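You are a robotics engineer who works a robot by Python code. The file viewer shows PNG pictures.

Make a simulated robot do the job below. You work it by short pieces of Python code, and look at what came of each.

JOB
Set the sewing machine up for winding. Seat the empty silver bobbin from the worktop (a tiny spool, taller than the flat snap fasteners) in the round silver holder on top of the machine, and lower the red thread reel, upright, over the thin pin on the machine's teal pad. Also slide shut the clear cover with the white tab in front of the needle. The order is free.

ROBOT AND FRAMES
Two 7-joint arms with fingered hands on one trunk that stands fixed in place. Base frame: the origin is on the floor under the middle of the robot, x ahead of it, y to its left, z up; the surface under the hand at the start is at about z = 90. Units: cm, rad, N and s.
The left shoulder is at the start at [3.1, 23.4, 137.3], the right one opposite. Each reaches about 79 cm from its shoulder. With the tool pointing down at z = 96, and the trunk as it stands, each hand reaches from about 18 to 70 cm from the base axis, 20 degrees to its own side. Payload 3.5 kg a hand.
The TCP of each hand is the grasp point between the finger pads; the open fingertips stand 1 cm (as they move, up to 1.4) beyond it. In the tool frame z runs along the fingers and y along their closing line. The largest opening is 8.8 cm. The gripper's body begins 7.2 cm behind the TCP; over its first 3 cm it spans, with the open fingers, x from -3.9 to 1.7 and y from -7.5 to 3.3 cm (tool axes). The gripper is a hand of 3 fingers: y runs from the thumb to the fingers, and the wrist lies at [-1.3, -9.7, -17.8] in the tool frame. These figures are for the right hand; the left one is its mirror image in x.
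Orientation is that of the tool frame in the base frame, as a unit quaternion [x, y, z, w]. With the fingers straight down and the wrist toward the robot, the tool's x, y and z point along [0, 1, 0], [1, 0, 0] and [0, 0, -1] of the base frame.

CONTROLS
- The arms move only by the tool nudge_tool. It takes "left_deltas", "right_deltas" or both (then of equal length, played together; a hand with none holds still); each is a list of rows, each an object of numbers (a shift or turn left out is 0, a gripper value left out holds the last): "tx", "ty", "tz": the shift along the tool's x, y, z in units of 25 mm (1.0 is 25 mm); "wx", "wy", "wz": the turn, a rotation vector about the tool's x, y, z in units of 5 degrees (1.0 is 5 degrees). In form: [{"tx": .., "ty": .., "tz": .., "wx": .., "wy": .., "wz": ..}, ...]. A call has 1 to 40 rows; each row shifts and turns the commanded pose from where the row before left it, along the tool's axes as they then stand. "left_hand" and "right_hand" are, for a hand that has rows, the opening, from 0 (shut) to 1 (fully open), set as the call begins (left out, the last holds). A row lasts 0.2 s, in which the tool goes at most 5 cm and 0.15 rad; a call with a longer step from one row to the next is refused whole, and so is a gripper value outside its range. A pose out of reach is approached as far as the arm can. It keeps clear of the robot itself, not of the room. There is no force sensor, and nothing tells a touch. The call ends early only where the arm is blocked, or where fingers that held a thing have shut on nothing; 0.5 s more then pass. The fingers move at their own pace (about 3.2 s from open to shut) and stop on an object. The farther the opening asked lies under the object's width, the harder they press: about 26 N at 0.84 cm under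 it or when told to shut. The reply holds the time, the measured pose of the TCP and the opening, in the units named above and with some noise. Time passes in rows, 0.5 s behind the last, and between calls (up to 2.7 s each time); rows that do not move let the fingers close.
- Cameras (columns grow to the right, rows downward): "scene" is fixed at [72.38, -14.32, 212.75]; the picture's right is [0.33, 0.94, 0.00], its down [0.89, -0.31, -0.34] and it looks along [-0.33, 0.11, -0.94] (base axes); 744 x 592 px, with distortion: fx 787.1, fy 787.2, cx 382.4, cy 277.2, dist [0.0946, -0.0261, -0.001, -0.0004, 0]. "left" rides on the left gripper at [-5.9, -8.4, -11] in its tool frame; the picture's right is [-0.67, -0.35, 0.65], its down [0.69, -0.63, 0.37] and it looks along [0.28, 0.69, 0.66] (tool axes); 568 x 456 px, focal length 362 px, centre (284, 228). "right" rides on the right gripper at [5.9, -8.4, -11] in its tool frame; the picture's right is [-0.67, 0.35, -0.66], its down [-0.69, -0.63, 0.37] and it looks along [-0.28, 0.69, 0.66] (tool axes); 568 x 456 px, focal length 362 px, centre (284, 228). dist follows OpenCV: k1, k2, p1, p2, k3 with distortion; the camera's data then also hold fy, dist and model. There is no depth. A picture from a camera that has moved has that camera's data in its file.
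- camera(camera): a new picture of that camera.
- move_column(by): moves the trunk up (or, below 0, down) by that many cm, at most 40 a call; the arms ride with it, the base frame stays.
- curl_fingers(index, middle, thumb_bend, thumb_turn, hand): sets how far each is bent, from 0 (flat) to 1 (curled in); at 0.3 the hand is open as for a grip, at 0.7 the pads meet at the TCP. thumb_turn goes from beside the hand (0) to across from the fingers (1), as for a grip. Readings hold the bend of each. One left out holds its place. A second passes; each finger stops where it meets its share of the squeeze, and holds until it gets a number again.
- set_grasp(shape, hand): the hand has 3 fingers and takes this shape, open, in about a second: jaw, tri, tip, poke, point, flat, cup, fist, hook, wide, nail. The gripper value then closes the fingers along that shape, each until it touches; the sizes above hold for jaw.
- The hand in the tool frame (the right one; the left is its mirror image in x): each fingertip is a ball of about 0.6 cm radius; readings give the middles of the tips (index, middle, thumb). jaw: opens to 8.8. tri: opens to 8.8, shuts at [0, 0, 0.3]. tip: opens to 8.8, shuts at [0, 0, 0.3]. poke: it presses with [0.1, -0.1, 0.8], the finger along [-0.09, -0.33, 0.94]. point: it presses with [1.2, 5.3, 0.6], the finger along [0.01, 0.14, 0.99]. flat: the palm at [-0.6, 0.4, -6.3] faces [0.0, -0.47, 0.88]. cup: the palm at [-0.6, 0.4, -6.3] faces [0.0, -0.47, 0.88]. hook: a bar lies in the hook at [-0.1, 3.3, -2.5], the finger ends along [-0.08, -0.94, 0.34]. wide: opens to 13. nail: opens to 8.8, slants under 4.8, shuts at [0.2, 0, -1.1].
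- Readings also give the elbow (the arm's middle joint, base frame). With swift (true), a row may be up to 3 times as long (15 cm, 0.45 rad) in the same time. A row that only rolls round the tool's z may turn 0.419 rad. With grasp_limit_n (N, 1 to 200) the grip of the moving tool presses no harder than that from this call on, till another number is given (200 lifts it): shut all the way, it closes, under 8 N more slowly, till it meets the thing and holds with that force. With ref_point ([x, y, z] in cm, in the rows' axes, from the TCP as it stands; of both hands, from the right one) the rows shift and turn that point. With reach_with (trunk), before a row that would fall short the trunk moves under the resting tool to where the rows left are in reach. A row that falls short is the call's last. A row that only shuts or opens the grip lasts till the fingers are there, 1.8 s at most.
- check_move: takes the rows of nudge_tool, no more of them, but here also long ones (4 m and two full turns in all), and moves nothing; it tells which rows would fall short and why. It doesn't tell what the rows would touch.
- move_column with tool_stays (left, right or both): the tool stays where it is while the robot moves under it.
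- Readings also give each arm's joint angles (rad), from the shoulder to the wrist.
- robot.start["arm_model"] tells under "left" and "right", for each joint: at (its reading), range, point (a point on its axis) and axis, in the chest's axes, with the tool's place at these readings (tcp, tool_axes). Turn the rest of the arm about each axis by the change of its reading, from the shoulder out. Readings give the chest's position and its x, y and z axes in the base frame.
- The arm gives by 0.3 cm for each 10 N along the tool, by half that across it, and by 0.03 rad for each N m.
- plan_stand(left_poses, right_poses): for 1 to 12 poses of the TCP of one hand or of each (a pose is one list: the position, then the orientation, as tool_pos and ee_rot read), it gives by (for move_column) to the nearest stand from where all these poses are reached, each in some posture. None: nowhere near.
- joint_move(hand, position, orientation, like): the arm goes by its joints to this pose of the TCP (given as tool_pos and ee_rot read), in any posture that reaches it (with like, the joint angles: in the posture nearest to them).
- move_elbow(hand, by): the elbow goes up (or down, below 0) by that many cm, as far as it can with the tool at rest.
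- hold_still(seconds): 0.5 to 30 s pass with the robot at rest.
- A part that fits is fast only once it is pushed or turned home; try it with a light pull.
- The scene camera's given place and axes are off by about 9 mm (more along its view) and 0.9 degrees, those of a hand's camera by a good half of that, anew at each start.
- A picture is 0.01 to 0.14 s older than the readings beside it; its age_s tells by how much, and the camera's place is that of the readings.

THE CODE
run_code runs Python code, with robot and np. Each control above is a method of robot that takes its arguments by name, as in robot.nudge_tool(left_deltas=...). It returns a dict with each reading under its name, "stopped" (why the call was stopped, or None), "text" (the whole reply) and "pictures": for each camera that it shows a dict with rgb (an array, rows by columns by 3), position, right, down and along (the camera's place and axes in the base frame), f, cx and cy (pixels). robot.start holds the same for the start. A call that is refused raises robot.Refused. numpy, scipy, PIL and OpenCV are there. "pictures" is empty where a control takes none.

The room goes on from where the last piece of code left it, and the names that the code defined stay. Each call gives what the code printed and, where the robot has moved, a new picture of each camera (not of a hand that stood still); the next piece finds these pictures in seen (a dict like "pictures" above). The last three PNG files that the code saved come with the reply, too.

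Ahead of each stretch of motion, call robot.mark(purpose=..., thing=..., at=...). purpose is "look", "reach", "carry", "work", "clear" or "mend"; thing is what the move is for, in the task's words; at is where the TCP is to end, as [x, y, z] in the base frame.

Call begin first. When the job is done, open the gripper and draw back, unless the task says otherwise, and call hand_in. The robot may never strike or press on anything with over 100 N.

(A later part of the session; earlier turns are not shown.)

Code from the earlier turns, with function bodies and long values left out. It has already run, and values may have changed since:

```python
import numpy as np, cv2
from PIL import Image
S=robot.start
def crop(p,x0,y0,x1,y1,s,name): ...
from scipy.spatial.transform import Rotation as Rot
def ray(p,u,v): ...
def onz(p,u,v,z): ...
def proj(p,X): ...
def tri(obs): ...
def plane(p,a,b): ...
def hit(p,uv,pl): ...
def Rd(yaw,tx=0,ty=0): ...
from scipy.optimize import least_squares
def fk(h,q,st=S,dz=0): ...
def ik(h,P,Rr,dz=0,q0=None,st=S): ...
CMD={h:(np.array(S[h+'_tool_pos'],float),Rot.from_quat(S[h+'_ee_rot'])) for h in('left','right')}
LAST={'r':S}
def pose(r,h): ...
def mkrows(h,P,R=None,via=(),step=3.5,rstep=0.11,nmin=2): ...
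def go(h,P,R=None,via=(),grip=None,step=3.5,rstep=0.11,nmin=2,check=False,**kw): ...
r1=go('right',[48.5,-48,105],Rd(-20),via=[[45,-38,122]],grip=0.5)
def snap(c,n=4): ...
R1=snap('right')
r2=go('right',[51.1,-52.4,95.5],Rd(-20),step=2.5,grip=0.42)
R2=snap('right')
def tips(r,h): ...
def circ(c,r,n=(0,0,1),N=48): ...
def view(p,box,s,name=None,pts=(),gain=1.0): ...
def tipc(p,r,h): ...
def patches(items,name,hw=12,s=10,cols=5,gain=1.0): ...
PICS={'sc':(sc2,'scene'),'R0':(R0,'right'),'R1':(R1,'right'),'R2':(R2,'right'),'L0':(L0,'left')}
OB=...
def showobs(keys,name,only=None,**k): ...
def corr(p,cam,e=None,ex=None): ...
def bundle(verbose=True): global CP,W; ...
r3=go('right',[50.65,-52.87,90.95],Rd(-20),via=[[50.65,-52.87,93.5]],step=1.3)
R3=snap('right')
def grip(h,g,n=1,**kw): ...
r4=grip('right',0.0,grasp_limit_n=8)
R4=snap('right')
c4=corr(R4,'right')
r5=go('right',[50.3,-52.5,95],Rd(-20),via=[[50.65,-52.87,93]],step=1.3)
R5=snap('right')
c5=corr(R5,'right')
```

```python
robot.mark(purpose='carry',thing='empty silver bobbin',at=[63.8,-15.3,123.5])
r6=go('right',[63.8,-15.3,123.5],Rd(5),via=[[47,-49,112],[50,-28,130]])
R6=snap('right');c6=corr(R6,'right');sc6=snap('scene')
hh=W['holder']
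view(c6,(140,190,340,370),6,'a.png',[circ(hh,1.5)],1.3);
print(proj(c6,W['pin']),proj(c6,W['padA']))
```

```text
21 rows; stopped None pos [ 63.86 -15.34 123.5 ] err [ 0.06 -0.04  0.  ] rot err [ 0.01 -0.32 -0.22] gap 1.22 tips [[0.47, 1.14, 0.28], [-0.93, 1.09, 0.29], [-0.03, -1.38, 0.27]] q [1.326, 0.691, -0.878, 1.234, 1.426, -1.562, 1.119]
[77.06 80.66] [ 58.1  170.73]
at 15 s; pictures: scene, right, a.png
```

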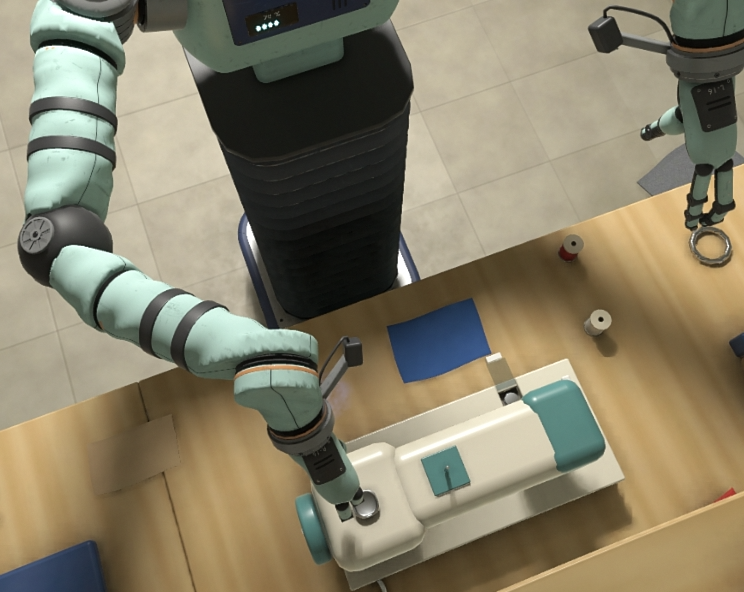

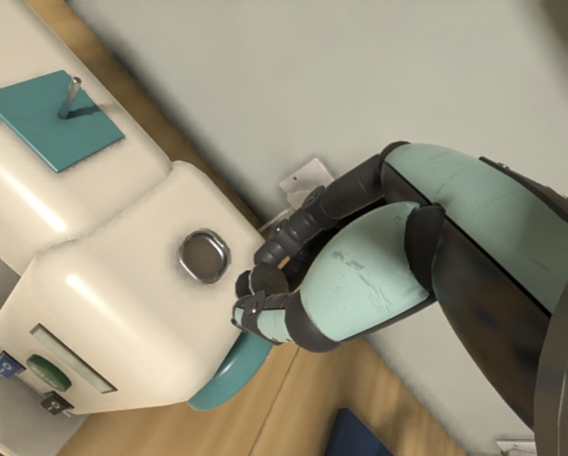

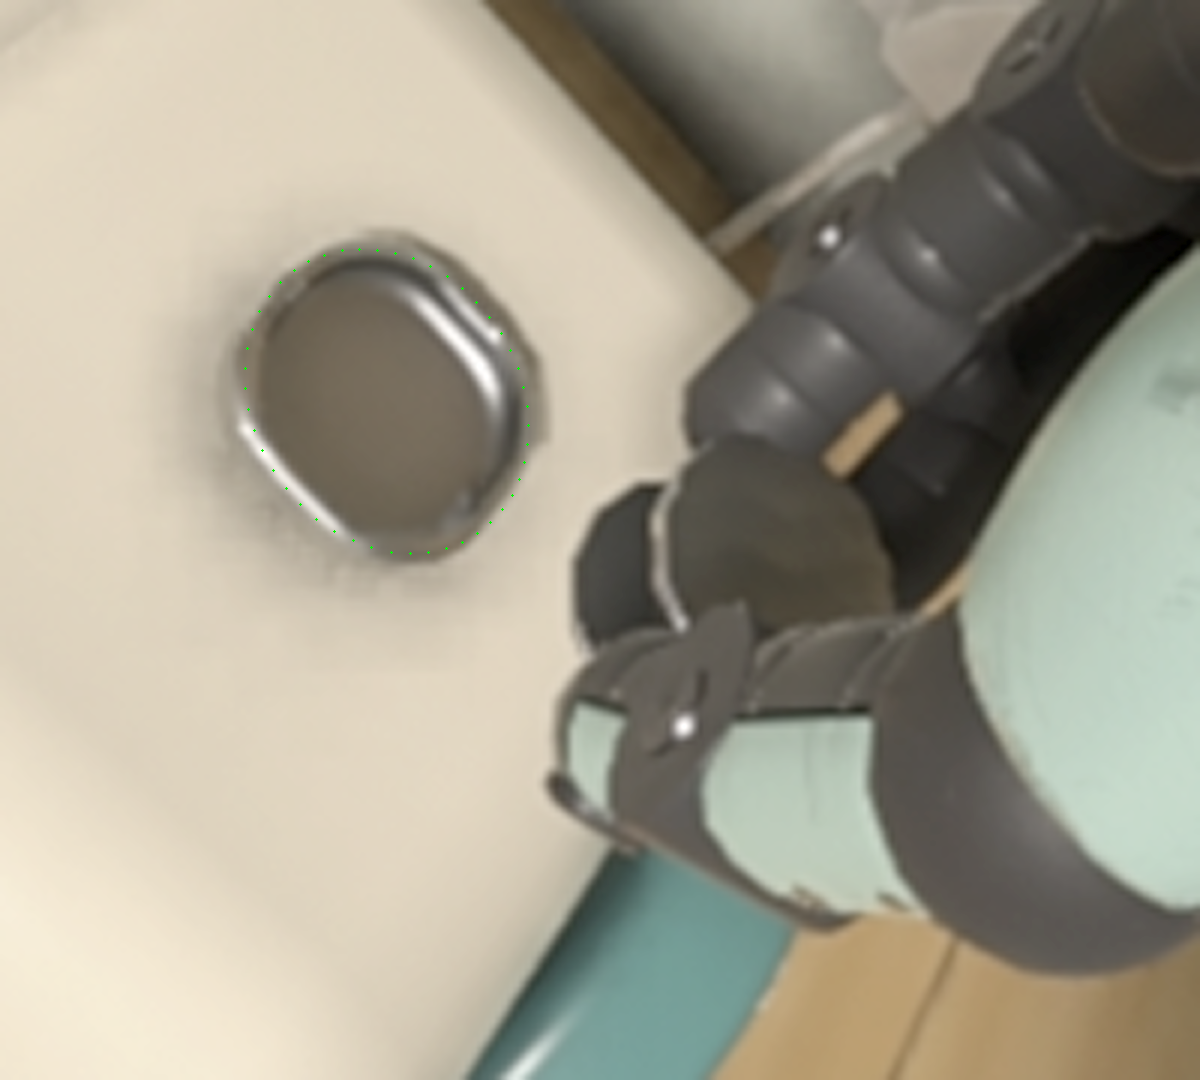

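```python
PICS['R6']=(R6,'right')
OB['holder']['R6']=(204.6,255.5);OB['padA']['R6']=(58,171);OB['padC']['R6']=(63,69.3);OB['padD']['R6']=(125,136);OB['pin']['R6']=(77,81)
OB['holder']['sc']=(365.3,503.7);OB['holder']['R0']=(146.5,139)
showobs(['holder'],'a.png',hw=32,s=6,cols=3)
showobs(['padA','padC','padD','pin'],'b.png',only=['R6'])
bundle(['bob','holder','pin','padA','padB','padC','padD'])
view(CP['R6'],(30,60,130,180),8,'c.png');
```

```text
chi2 40.17003980489911 dof 62
scene [0.09 0.53 0.45] [-0.4   0.67  1.31] sd [0.34 0.43 0.37] [0.26 0.2  0.2 ]
left [0.14 0.08 0.49] [-0.28 -0.02 -0.22] sd [0.3  0.28 0.39] [0.26 0.26 0.27]
right [ 0.38  0.41 -0.39] [-0.15  0.03 -0.12] sd [0.05 0.05 0.12] [0.12 0.13 0.14]
bob [ 50.56 -52.99  91.14] sd [0.07 0.09 0.14] {'R1': [-0.0, -0.1], 'R2': [0.5, 0.5], 'sc': [-0.2, -0.2], 'R3': [-0.5, -0.4]}
padA [ 63.91  -5.81 117.53] sd [0.13 0.08 0.19] {'sc': [0.1, 0.4], 'R0': [-0.1, 0.3], 'R6': [-0.1, -0.0]}
padB [ 63.88  -1.45 117.53] sd [0.15 0.11 0.2 ] {'sc': [-0.0, 0.1], 'R0': [-0.0, 0.0]}
padC [ 68.29  -1.43 117.52] sd [0.16 0.11 0.19] {'sc': [0.1, -0.4], 'R0': [-0.3, -0.5], 'R6': [0.3, 0.3]}
padD [ 68.29  -5.84 117.51] sd [0.16 0.09 0.19] {'sc': [-0.6, 0.1], 'R0': [-0.0, 0.1], 'R6': [-0.0, -0.3]}
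pin [ 66.07  -3.64 120.43] sd [0.15 0.1  0.18] {'sc': [0.2, -0.1], 'R0': [0.4, 0.2], 'R6': [-0.1, -0.1]}
holder [ 66.35 -13.64 117.83] sd [0.15 0.08 0.2 ] {'sc': [0.4, 0.2], 'R0': [-0.1, -0.6], 'R6': [0.1, 0.5]}
[('R2', [0.0, -0.8]), ('R2', [-0.4, 0.0]), ('R2', [2.1, 0.8]), ('R0', [-0.2, 1.7]), ('R0', [0.5, 0.7]), ('R0', [2.4, -0.8]), ('sc', [0.5, 0.8]), ('sc', [0.7, -1.0])]
at 15 s; pictures: a.png, b.png, c.png
```

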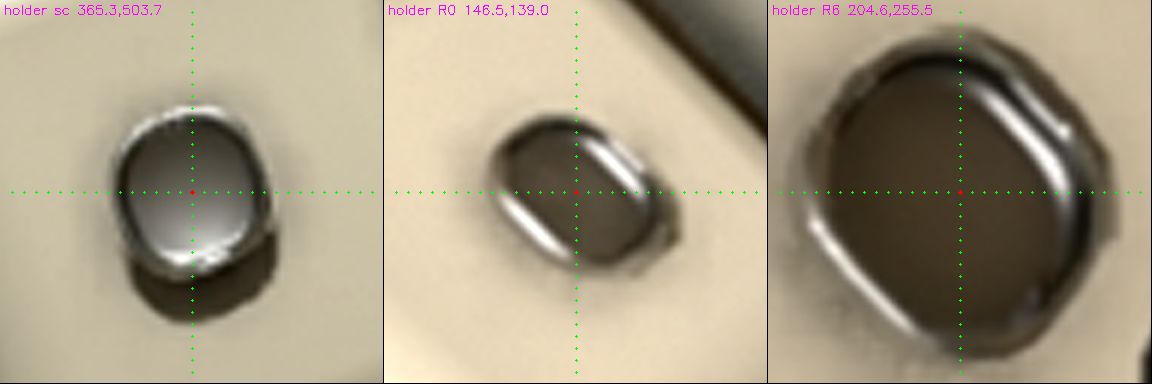

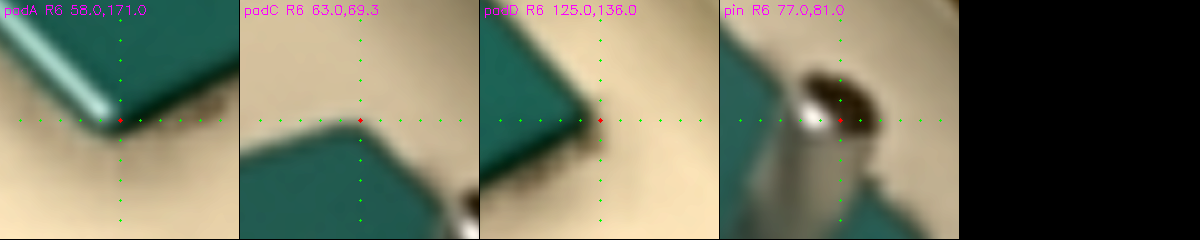

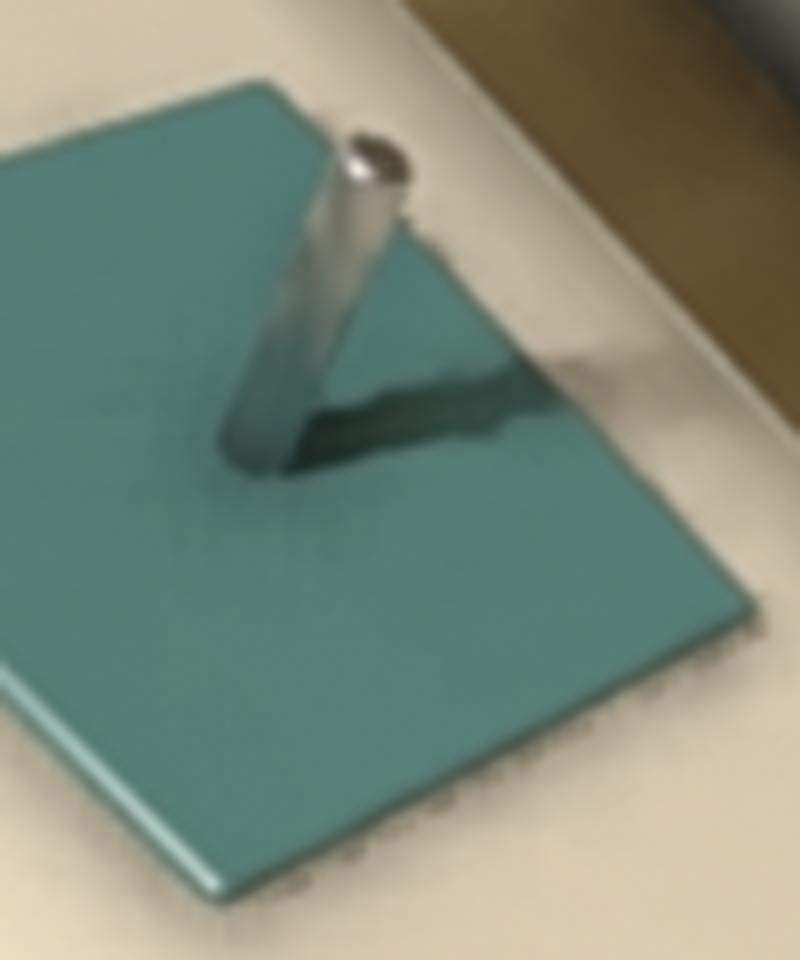

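```python
def toolpose(p,h):
    # tool pose that belongs to a hand picture
    p0=S['pictures'][h];P0,Q0=pose(S,h)
    B0=np.array([p0['right'],p0['down'],p0['along']]).T;B=np.array([p['right'],p['down'],p['along']]).T
    D=Rot.from_matrix(B@B0.T);return p['position']+D.apply(P0-p0['position']),D*Q0
P6,Q6=pose(r6,'right');print(P6,toolpose(R6,'right')[0])
bt=onz(CP['R6'],268.8,286.8,P6[2]+0.06);btool=Q6.inv().apply(bt-P6);print(btool)
hh=W['holder'];tgt=hh-Rd(5).apply(btool);tgt[2]=119.8;print(tgt)
robot.mark(purpose='carry',thing='empty silver bobbin',at=tgt.tolist())
r7=go('right',tgt,Rd(5),via=[[tgt[0],tgt[1],122.5]],step=1.5)
R7=snap('right');c7=corr(R7,'right');P7,Q7=pose(r7,'right');bb=P7+Q7.apply(btool);print(bb,toolpose(R7,'right')[0])
view(c7,(180,230,320,360),8,'a.png',[circ(hh,1.5),circ(bb,1.02),circ(bb-[0,0,1.05],1.02),circ([bb[0],bb[1],hh[2]],1.02)],1.3);
```

```text
[ 63.86 -15.34 123.5 ] [ 63.59 -15.44 123.53]
[-0.13 -0.33 -0.06]
[ 66.66 -13.48 119.8 ]
5 rows; stopped None pos [ 66.68 -13.5  119.86] err [ 0.02 -0.02  0.06] rot err [ 0.01 -0.32 -0.22] gap 1.22 tips [[0.47, 1.14, 0.28], [-0.93, 1.09, 0.29], [-0.03, -1.38, 0.27]] q [1.337, 0.555, -0.899, 1.007, 1.333, -1.424, 0.997]
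[ 66.37 -13.65 119.92] [ 66.57 -13.73 119.87]
at 17 s; pictures: scene, right, a.png
```

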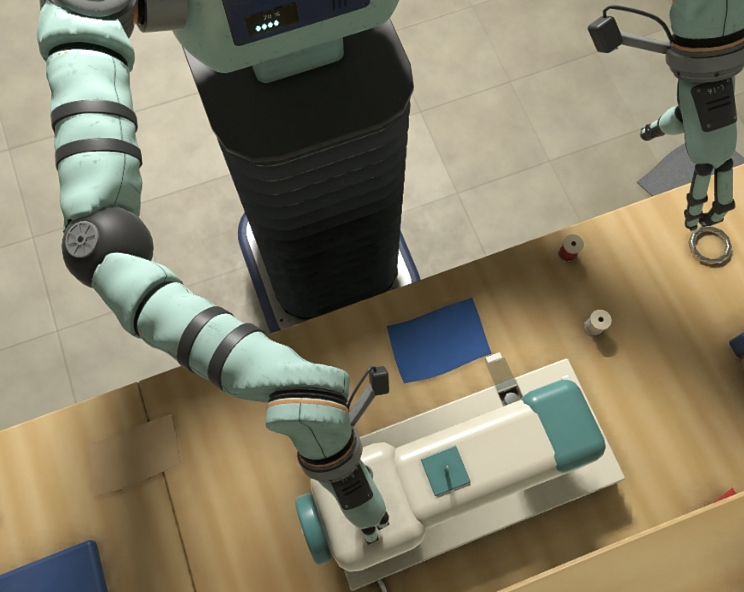

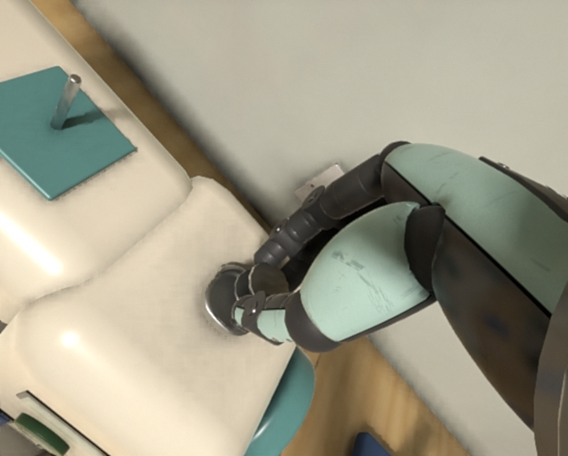

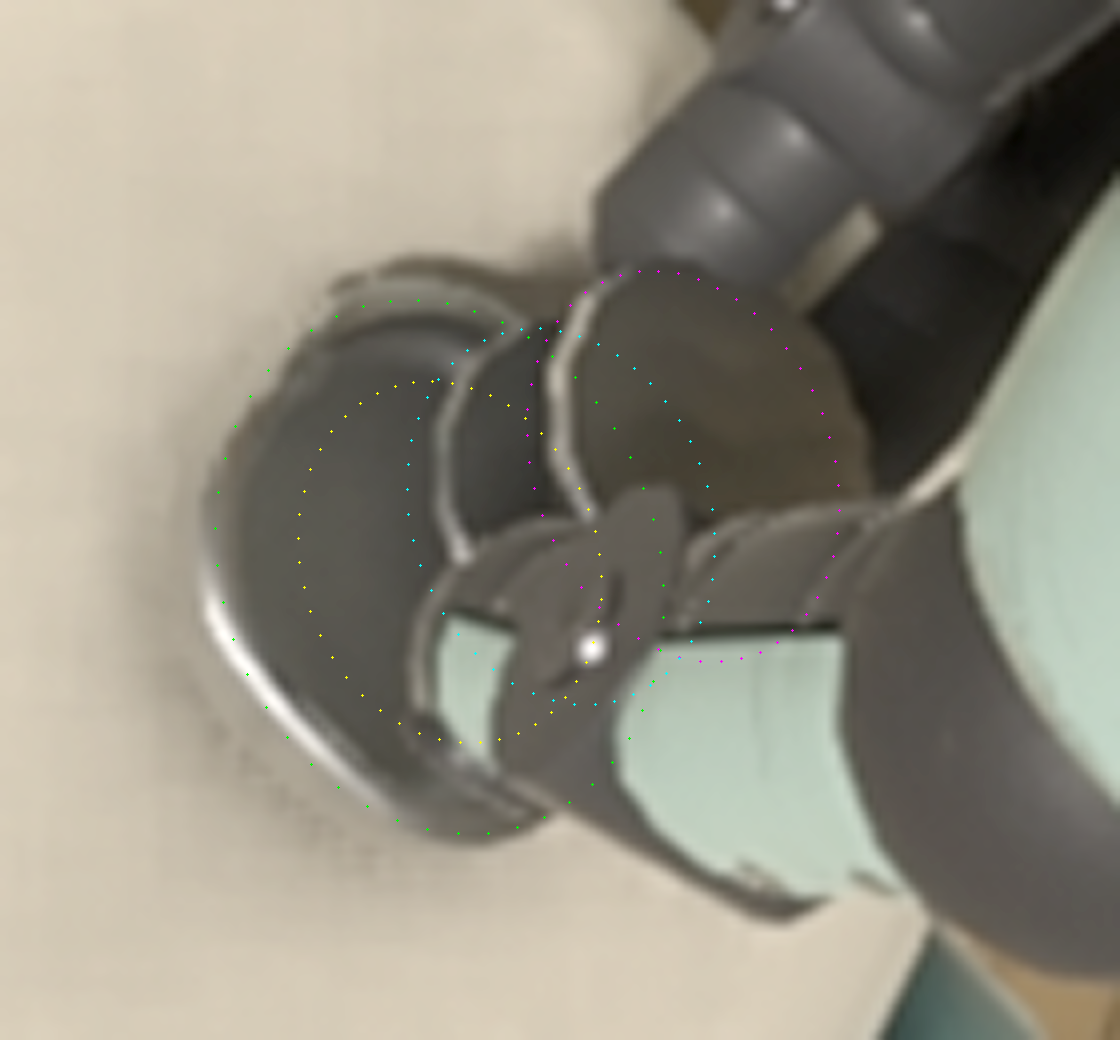

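```python
PICS['R7']=(R7,'right')
OB['holder']['R7']=(234.3,299.5);OB['padA']['R7']=(50,199);OB['padC']['R7']=(58,65);OB['padD']['R7']=(136,149);OB['pin']['R7']=(74.5,79.7)
OB['padA']['R6']=(57.3,171);OB['padD']['R6']=(124.5,136)
showobs(['padA','padC','padD','pin'],'b.png',only=['R7'])
bundle(['bob','holder','pin','padA','padB','padC','padD'])
dist=np.linalg.norm(W['bob']-CP['R3']['position']);o,d=ray(CP['R7'],268.8,286.8);bb=o+d*dist;print(dist,bb,W['holder'])
for r,p in[(r1,R1),(r2,R2),(r3,R3),(r4,R4),(r5,R5),(r6,R6),(r7,R7)]:
    a,q=toolpose(p,'right');b_,q2=pose(r,'right');print(a-b_,np.degrees((q*q2.inv()).as_rotvec()), q2.inv().apply(p['position']-b_))
print(seen['right']['position'],R7['position'],R7['rs'][0].keys())
```

```text
chi2 43.687575269204125 dof 72
scene [0.09 0.55 0.48] [-0.39  0.66  1.3 ] sd [0.33 0.42 0.35] [0.26 0.2  0.19]
left [0.16 0.09 0.48] [-0.3  -0.   -0.23] sd [0.29 0.28 0.39] [0.25 0.26 0.26]
right [ 0.38  0.41 -0.39] [-0.17  0.01 -0.15] sd [0.04 0.05 0.12] [0.11 0.11 0.13]
bob [ 50.56 -52.99  91.15] sd [0.07 0.09 0.14] {'R1': [-0.0, -0.1], 'R2': [0.5, 0.5], 'sc': [-0.2, -0.2], 'R3': [-0.5, -0.4]}
padA [ 63.89  -5.82 117.52] sd [0.11 0.06 0.16] {'sc': [0.1, 0.4], 'R0': [-0.1, 0.3], 'R6': [0.3, 0.1], 'R7': [-0.3, -0.1]}
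padB [ 63.87  -1.46 117.52] sd [0.13 0.09 0.17] {'sc': [-0.0, 0.1], 'R0': [-0.0, 0.0]}
padC [ 68.27  -1.44 117.5 ] sd [0.14 0.09 0.16] {'sc': [0.1, -0.4], 'R0': [-0.3, -0.6], 'R6': [0.2, 0.2], 'R7': [0.1, 0.1]}
padD [ 68.27  -5.85 117.5 ] sd [0.13 0.07 0.16] {'sc': [-0.6, 0.0], 'R0': [-0.1, 0.1], 'R6': [0.2, -0.3], 'R7': [-0.2, -0.1]}
pin [ 66.05  -3.65 120.41] sd [0.13 0.08 0.15] {'sc': [0.2, -0.1], 'R0': [0.4, 0.3], 'R6': [-0.5, -0.0], 'R7': [0.3, -0.1]}
holder [ 66.36 -13.63 117.74] sd [0.12 0.07 0.17] {'sc': [0.7, 0.5], 'R0': [-0.3, -0.5], 'R6': [-0.7, 0.4], 'R7': [0.7, 0.2]}
[('R2', [0.0, -0.8]), ('R2', [-0.4, 0.0]), ('R2', [2.0, 0.9]), ('R0', [-0.1, 1.7]), ('R0', [0.6, 0.7]), ('R0', [2.2, -0.7]), ('sc', [0.5, 0.8]), ('sc', [0.8, -1.0])]
15.161561433364671 [ 66.51 -13.75 119.92] [ 66.36 -13.63 117.74]
[-0.06 -0.08  0.1 ] [0.   0.29 0.07] [  5.86  -8.28 -10.98]
[-0.08 -0.08  0.09] [0.14 0.08 0.11] [  5.82  -8.33 -10.97]
[-0.05 -0.09  0.06] [0.12 0.01 0.13] [  5.81  -8.31 -10.93]
[-0.04 -0.1   0.06] [ 0.07 -0.01  0.12] [  5.81  -8.31 -10.92]
[-0.1  -0.03 -0.06] [0.06 0.02 0.06] [  5.87  -8.38 -10.8 ]
[-0.27 -0.1   0.03] [ 0.19  0.21 -0.01] [  5.83  -8.53 -10.93]
[-0.11 -0.23  0.01] [0.1  0.2  0.02] [  5.71  -8.39 -10.9 ]
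[ 57.78  -8.51 130.71] [ 57.78  -8.51 130.71] dict_keys(['stopped', 'text', 'taken', 'pictures'])
at 17 s; pictures: b.png
```

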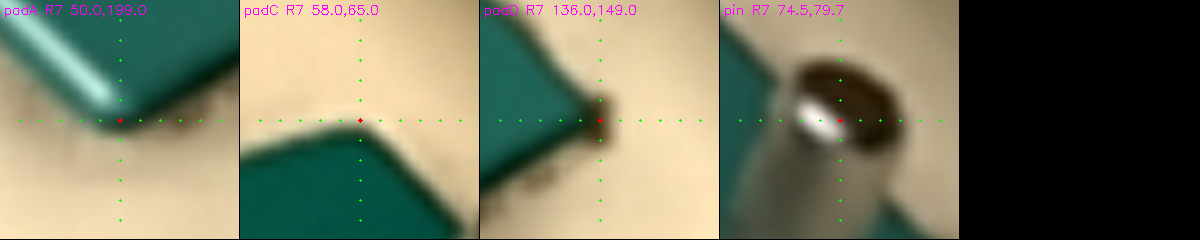

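```python
tgt=CMD['right'][0]+[-0.15,0.12,-1.35]
robot.mark(purpose='carry',thing='empty silver bobbin',at=tgt.tolist())
r8=go('right',tgt,via=[[tgt[0],tgt[1],tgt[2]+1.2]],step=0.45)
R8=snap('right');c8=corr(R8,'right');hh=W['holder']
o,d=ray(c8,268.8,286.8);bb=o+d*dist;print(bb)
view(c8,(190,220,330,350),8,'a.png',[circ(hh,1.5),circ(bb,1.02),circ(bb-[0,0,1.05],1.02)],1.3);
```

```text
4 rows; stopped None pos [ 66.48 -13.24 118.61] err [-0.03  0.12  0.16] rot err [ 0.18 -0.48 -0.22] gap 1.24 tips [[0.47, 1.14, 0.28], [-0.93, 1.09, 0.29], [-0.02, -1.47, 0.25]] q [1.316, 0.55, -0.906, 1.018, 1.309, -1.4, 1.004]
[ 66.34 -13.32 118.78]
at 19 s; pictures: scene, right, a.png
```

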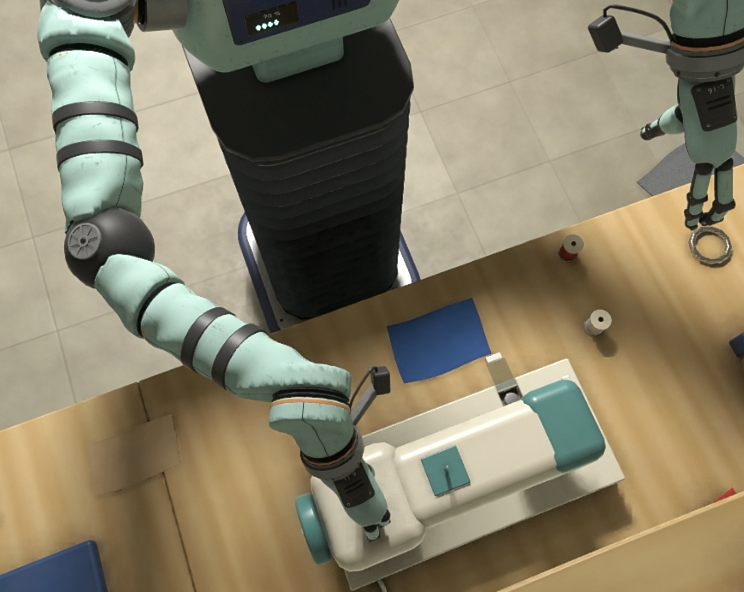

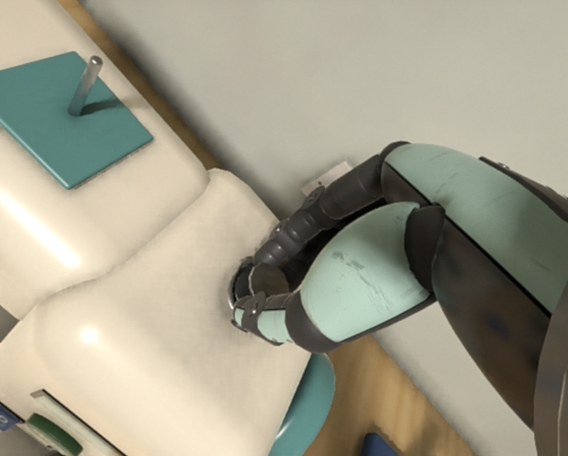

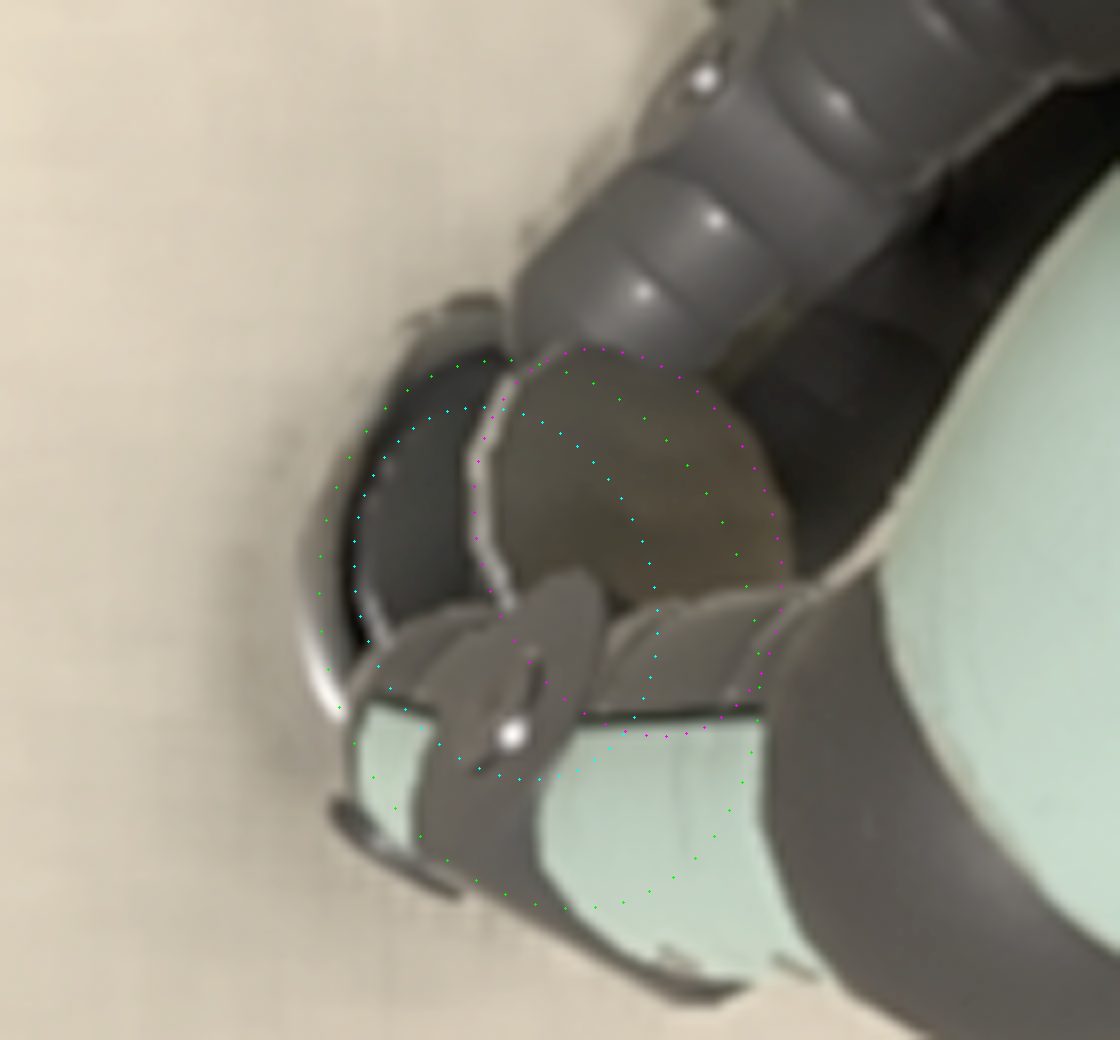

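```python
import inspect
def reg(p,cam,obs,sp=0.12,sr=0.003):
    def f(e):
        c=corr(p,cam,ex=e);return np.r_[np.concatenate([(proj(c,W[k])-uv)/.4 for k,uv in obs.items()]),e[:3]/sp,e[3:]/sr]
    r=least_squares(f,np.zeros(6),x_scale='jac');print('reg',r.x[:3],np.degrees(r.x[3:]),'res',r.fun[:-6]*.4);return corr(p,cam,ex=r.x)
o8={'padA':(66.5,189),'padC':(76,50.7),'padD':(153.5,139.5),'pin':(96,61)}
patches([(R8,*uv,k) for k,uv in o8.items()],'b.png')
c8=reg(R8,'right',o8)
o,d=ray(c8,268.8,286.8);bb=o+d*dist;print(bb,hh)
view(c8,(190,220,330,350),8,'a.png',[circ(hh,1.5),circ(bb,1.02),circ(bb-[0,0,1.05],1.02)],1.3);
```

```text
reg [0.1 0.1 0.2] [ 0.26 -0.14 -0.37] res [ 0.49 -0.35 -1.27 -0.15  0.59 -0.13  0.14  0.57]
[ 66.51 -13.44 118.68] [ 66.36 -13.63 117.74]
at 19 s; pictures: b.png, a.png
```

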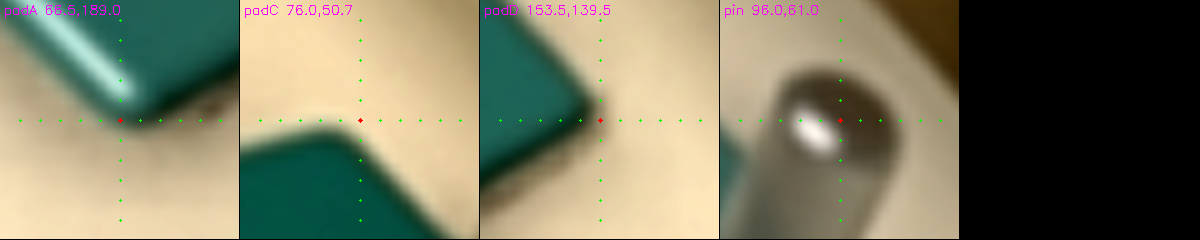

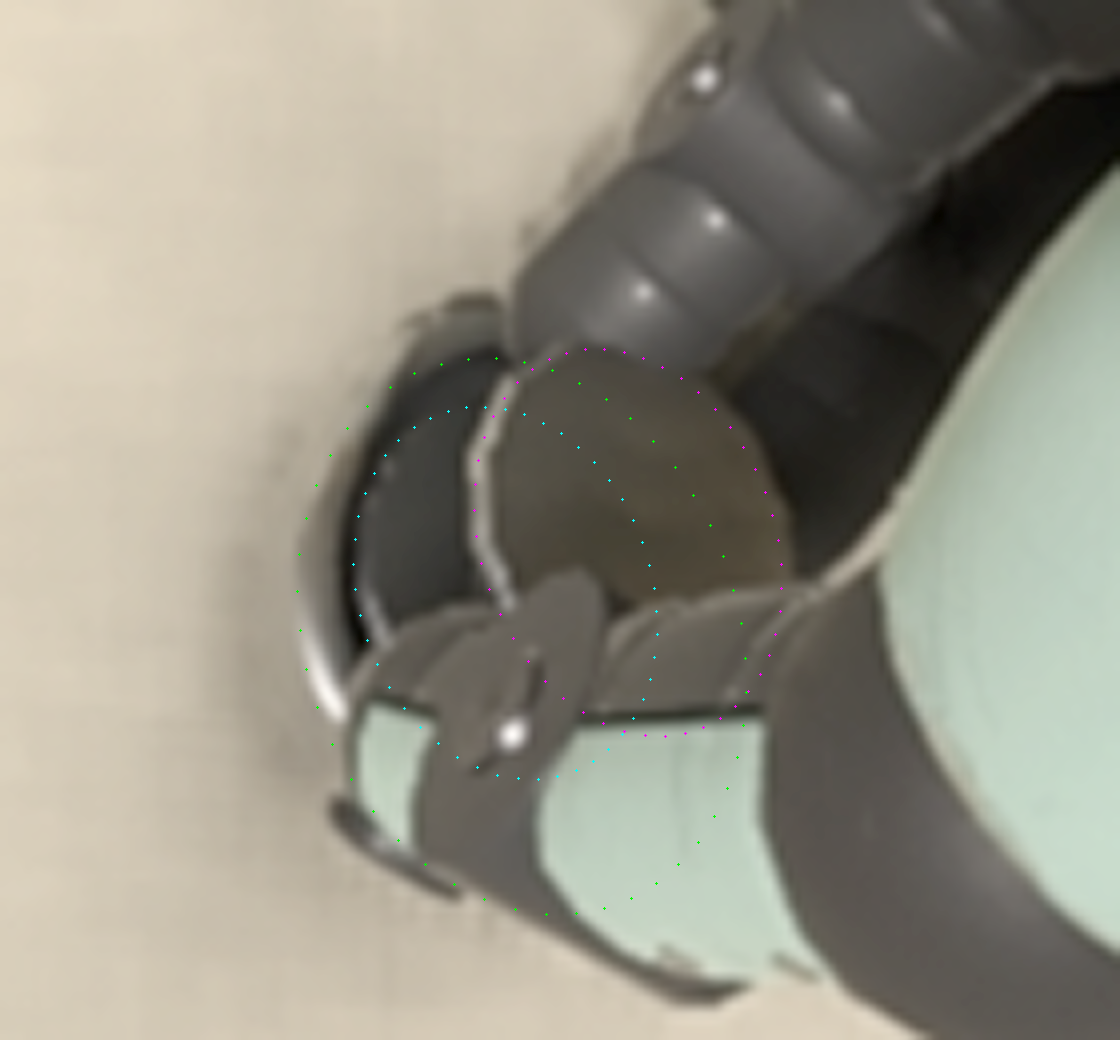

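```python
o8={'padA':(67.7,189),'padC':(73.3,50.7),'padD':(153,138.3),'pin':(95.7,61.2)}
c8=reg(R8,'right',o8)
o,d=ray(c8,268.8,286.8);bb=o+d*dist;print(bb,hh)
def sup(c,r,n=2.7):
    t=np.linspace(0,2*np.pi,60,endpoint=False);k=(abs(np.cos(t))**n+abs(np.sin(t))**n)**(-1/n)
    return np.array(c)+r*np.c_[k*np.cos(t),k*np.sin(t),0*t]
Image.fromarray(np.hstack([view(c8,(210,245,300,345),7,None,[sup(hh,1.5),circ(bb-[0,0,1.05],1.02)],1.3),view(CP['R6'],(160,205,250,305),7,None,[sup(hh,1.5),circ(bb-[0,0,1.05],1.02)],1.3)])).save('a.png')
```

```text
reg [0.04 0.1  0.11] [-0.06  0.11  0.1 ] res [-0.1  -0.44 -0.03 -0.28  0.44  0.37 -0.19  0.39]
[ 66.39 -13.47 118.71] [ 66.36 -13.63 117.74]
at 19 s; pictures: a.png
```

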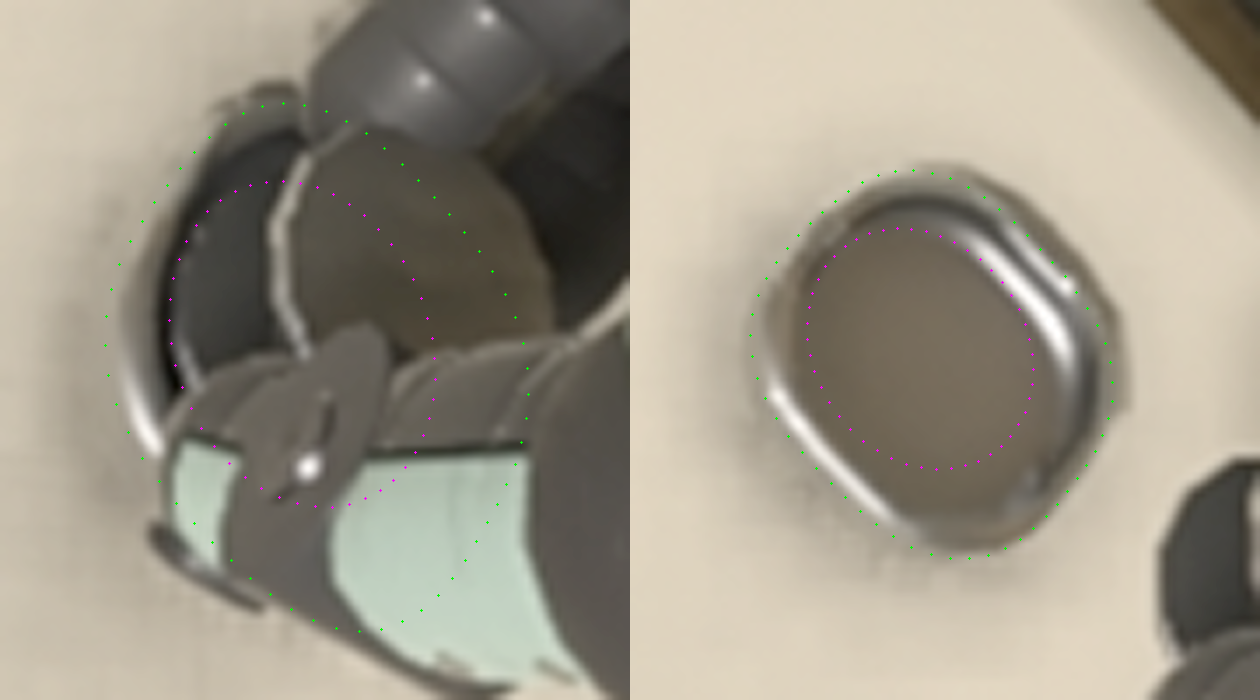

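```python
tgt=CMD['right'][0]+[0,-0.12,-0.22]
robot.mark(purpose='carry',thing='empty silver bobbin',at=tgt.tolist())
r9=go('right',tgt,step=0.3)
R9=snap('right')
def track(p0,p1,obs,win=17):
    g0=cv2.cvtColor(p0['rgb'],cv2.COLOR_RGB2GRAY);g1=cv2.cvtColor(p1['rgb'],cv2.COLOR_RGB2GRAY)
    pts=np.array(list(obs.values()),np.float32).reshape(-1,1,2)
    n,st,er=cv2.calcOpticalFlowPyrLK(g0,g1,pts,None,winSize=(win,win),maxLevel=2)
    return {k:tuple(map(float,x[0])) for k,x in zip(obs,n)}
o9=track(R8,R9,o8);c9=reg(R9,'right',o9)
o,d=ray(c9,268.8,286.8);bb=o+d*dist;print(bb,hh)
view(c9,(190,220,330,350),8,'a.png',[sup(hh,1.5),circ(bb,1.02),circ(bb-[0,0,1.05],1.02)],1.3);
```

```text
2 rows; stopped None pos [ 66.46 -13.28 118.69] err [-0.05  0.2   0.46] rot err [ 0.34 -0.47 -0.06] gap 1.25 tips [[0.47, 1.14, 0.28], [-0.93, 1.09, 0.29], [-0.02, -1.43, 0.29]] q [1.312, 0.553, -0.906, 1.021, 1.306, -1.396, 1.004]
reg [0.05 0.05 0.05] [-0.08  0.13  0.11] res [-0.13 -0.42  0.04 -0.23  0.45  0.43 -0.23  0.27]
[ 66.35 -13.47 118.68] [ 66.36 -13.63 117.74]
at 20 s; pictures: scene, a.png
```

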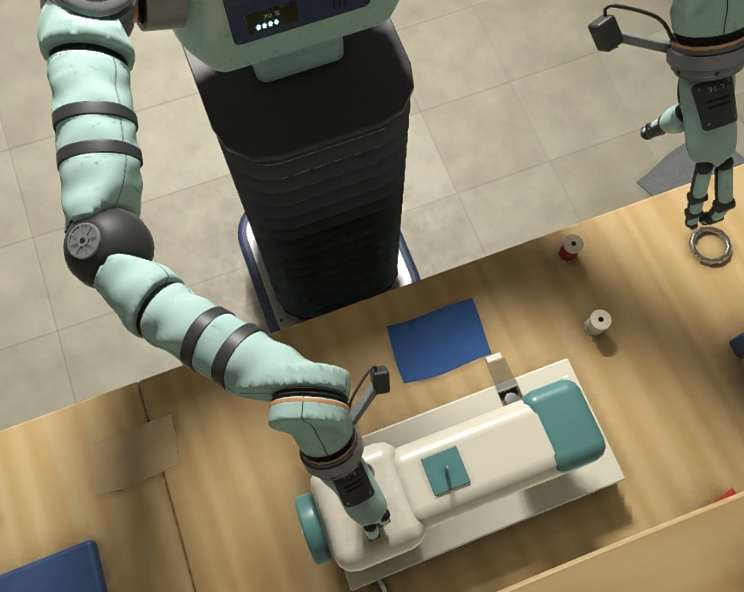

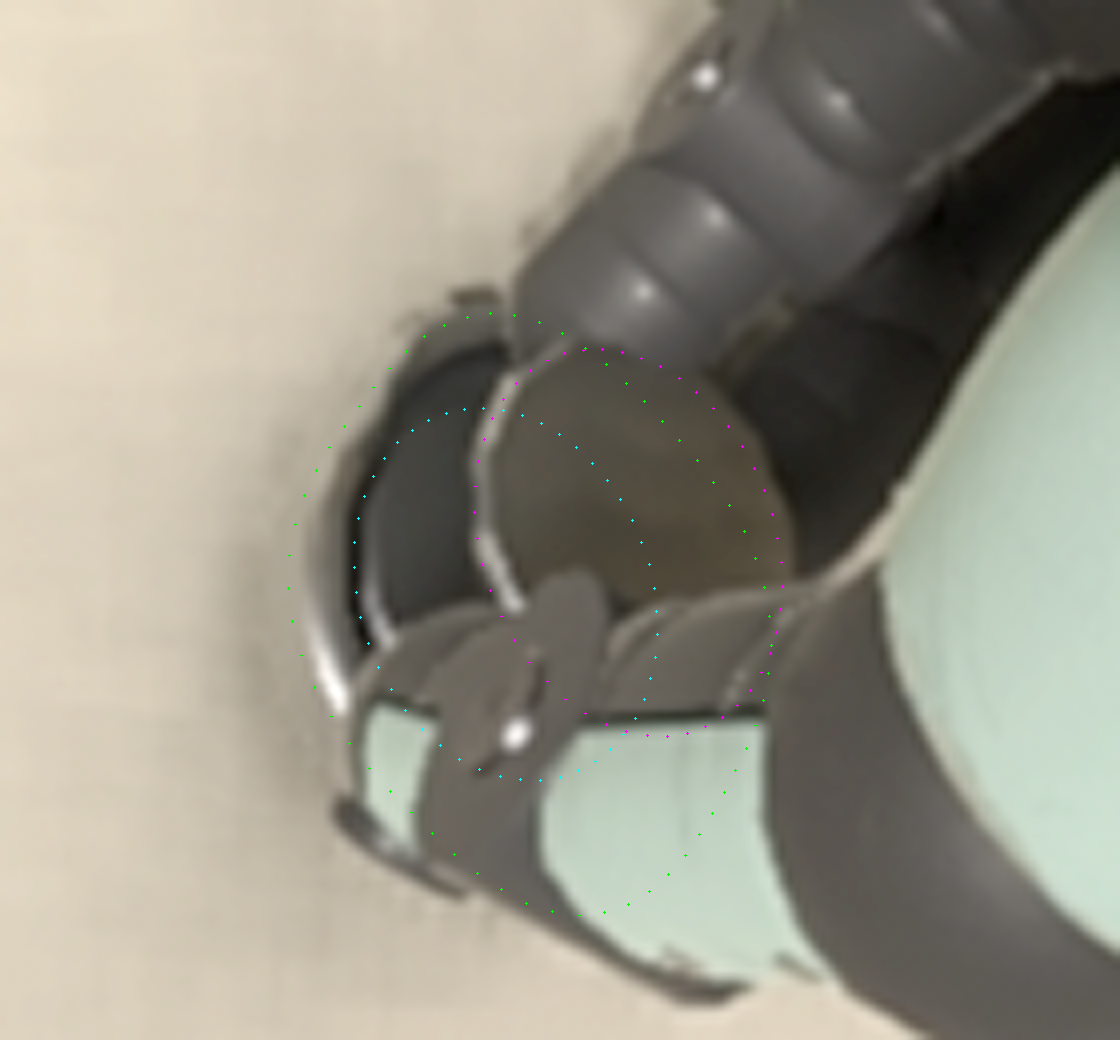

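```python
tgt=CMD['right'][0]+[0,0,0.4]
robot.mark(purpose='clear',thing='empty silver bobbin',at=tgt.tolist())
r10=go('right',tgt,grip=0.38,nmin=4)
R10=snap('right')
o10=track(R8,R10,o8);c10=reg(R10,'right',o10)
view(c10,(190,220,330,350),8,'a.png',[sup(hh,1.5)],1.3);
```

```text
4 rows; stopped None pos [ 66.52 -13.47 118.64] err [0.01 0.01 0.01] rot err [-0.08  0.08 -0.22] gap 3.38 tips [[0.44, 2.34, 0.29], [-0.9, 2.25, 0.28], [0.02, -2.44, 0.32]] q [1.318, 0.55, -0.904, 1.011, 1.318, -1.41, 0.998]
reg [ 0.03 -0.07  0.18] [0.03 0.14 0.07] res [ 0.02 -0.71 -0.19 -0.26  0.67  0.44 -0.35  0.52]
at 22 s; pictures: scene, right, a.png
```

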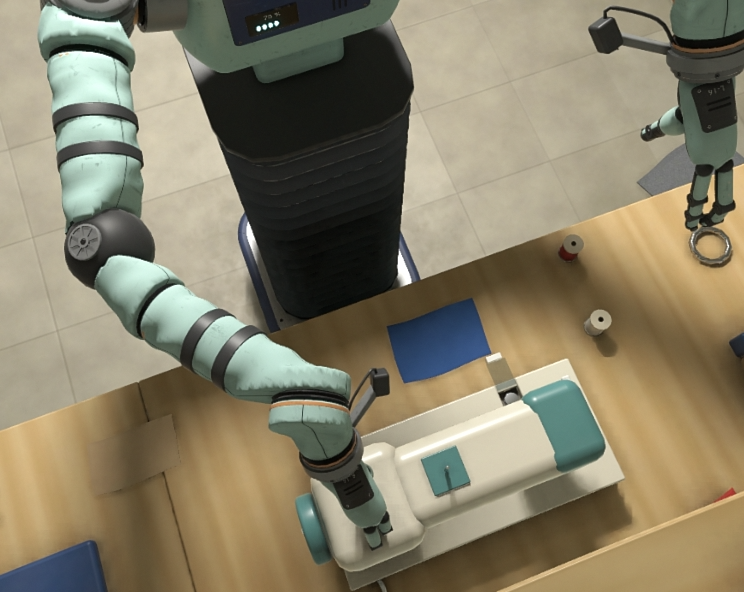

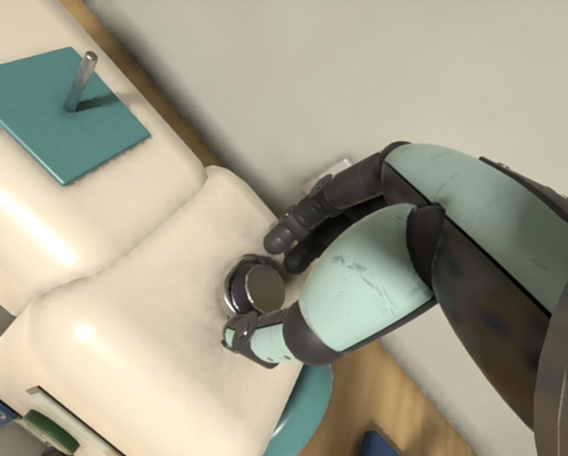

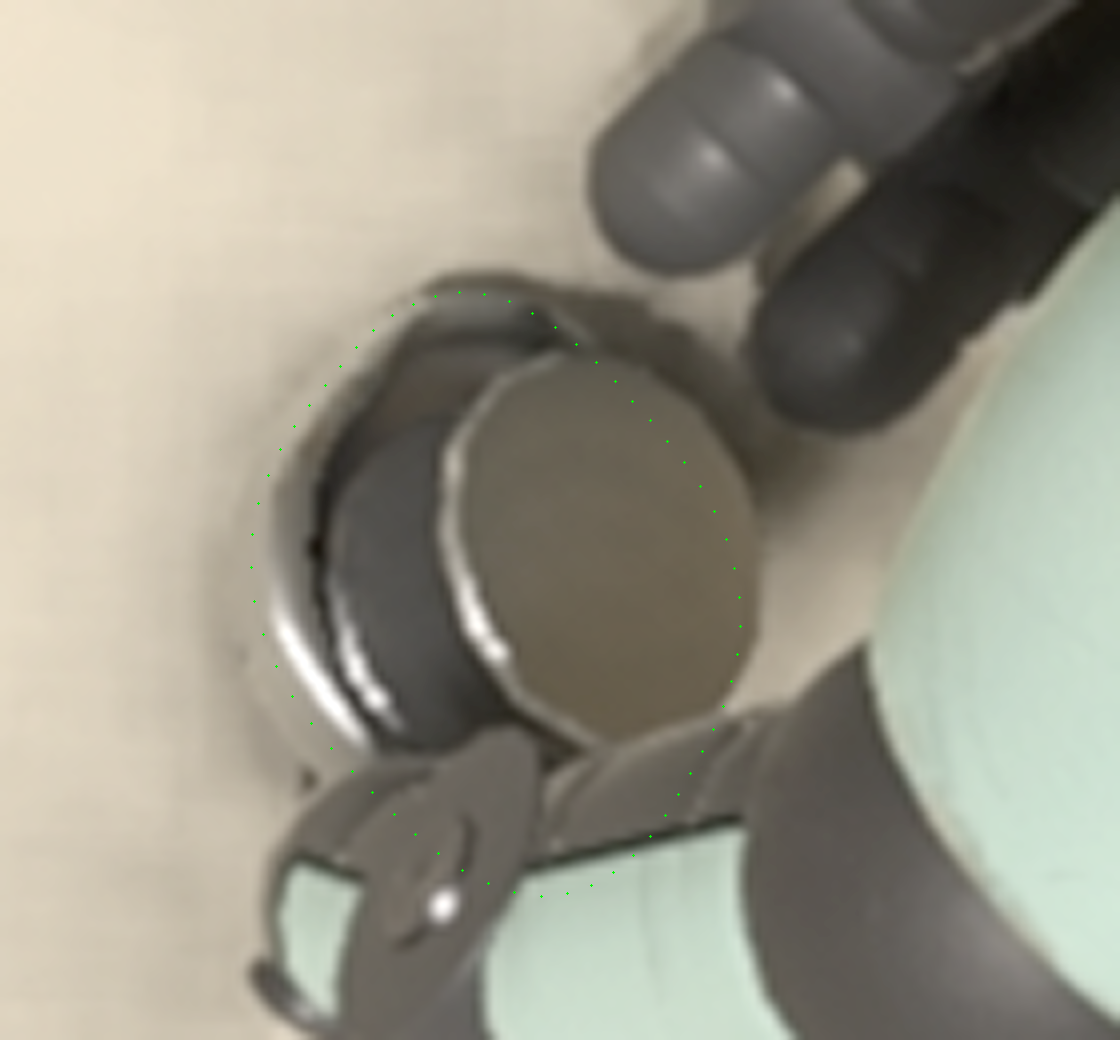

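```python
tgt=np.array([58.5,-27,128.]);via=[CMD['right'][0]+[0,0,9]]
rows,_=mkrows('right',tgt,Rd(52),via,step=2.5);t=robot.check_move(right_deltas=rows)['text'];print(t)
if 'every row is in reach' in t:
    robot.mark(purpose='clear',thing='empty silver bobbin',at=tgt.tolist())
    r11=go('right',tgt,Rd(52),via,step=2.5,grip=0.6)
    R11=snap('right');sc11=snap('scene');c11=corr(R11,'right')
    u,v=proj(c11,hh).astype(int);print(u,v,proj(c11,W['pin']))
    Image.fromarray(np.hstack([view(c11,(u-35,v-35,u+35,v+35),9),view(corr(sc11,'scene'),(331,469,401,539),9)])).save('a.png')
    view(corr(sc11,'scene'),(470,340,540,420),12,'b.png')
```

```text
every row is in reach
right fingertips at the last pose, as now bent (base frame): [[59.4, -24.8, 127.8], [60.5, -25.6, 127.8], [56.9, -28.8, 127.8]]
11 rows; stopped None pos [ 58.3  -26.83 128.01] err [-0.2   0.17  0.01] rot err [ 0.11 -0.04 -0.07] gap 5.28 tips [[0.57, 3.26, 0.28], [-0.88, 3.19, 0.32], [0.06, -3.29, 0.31]] q [1.196, 0.927, -0.555, 1.162, 2.089, -1.752, 0.031]
247 170 [251.3   63.49]
at 26 s; pictures: scene, right, a.png, b.png
```

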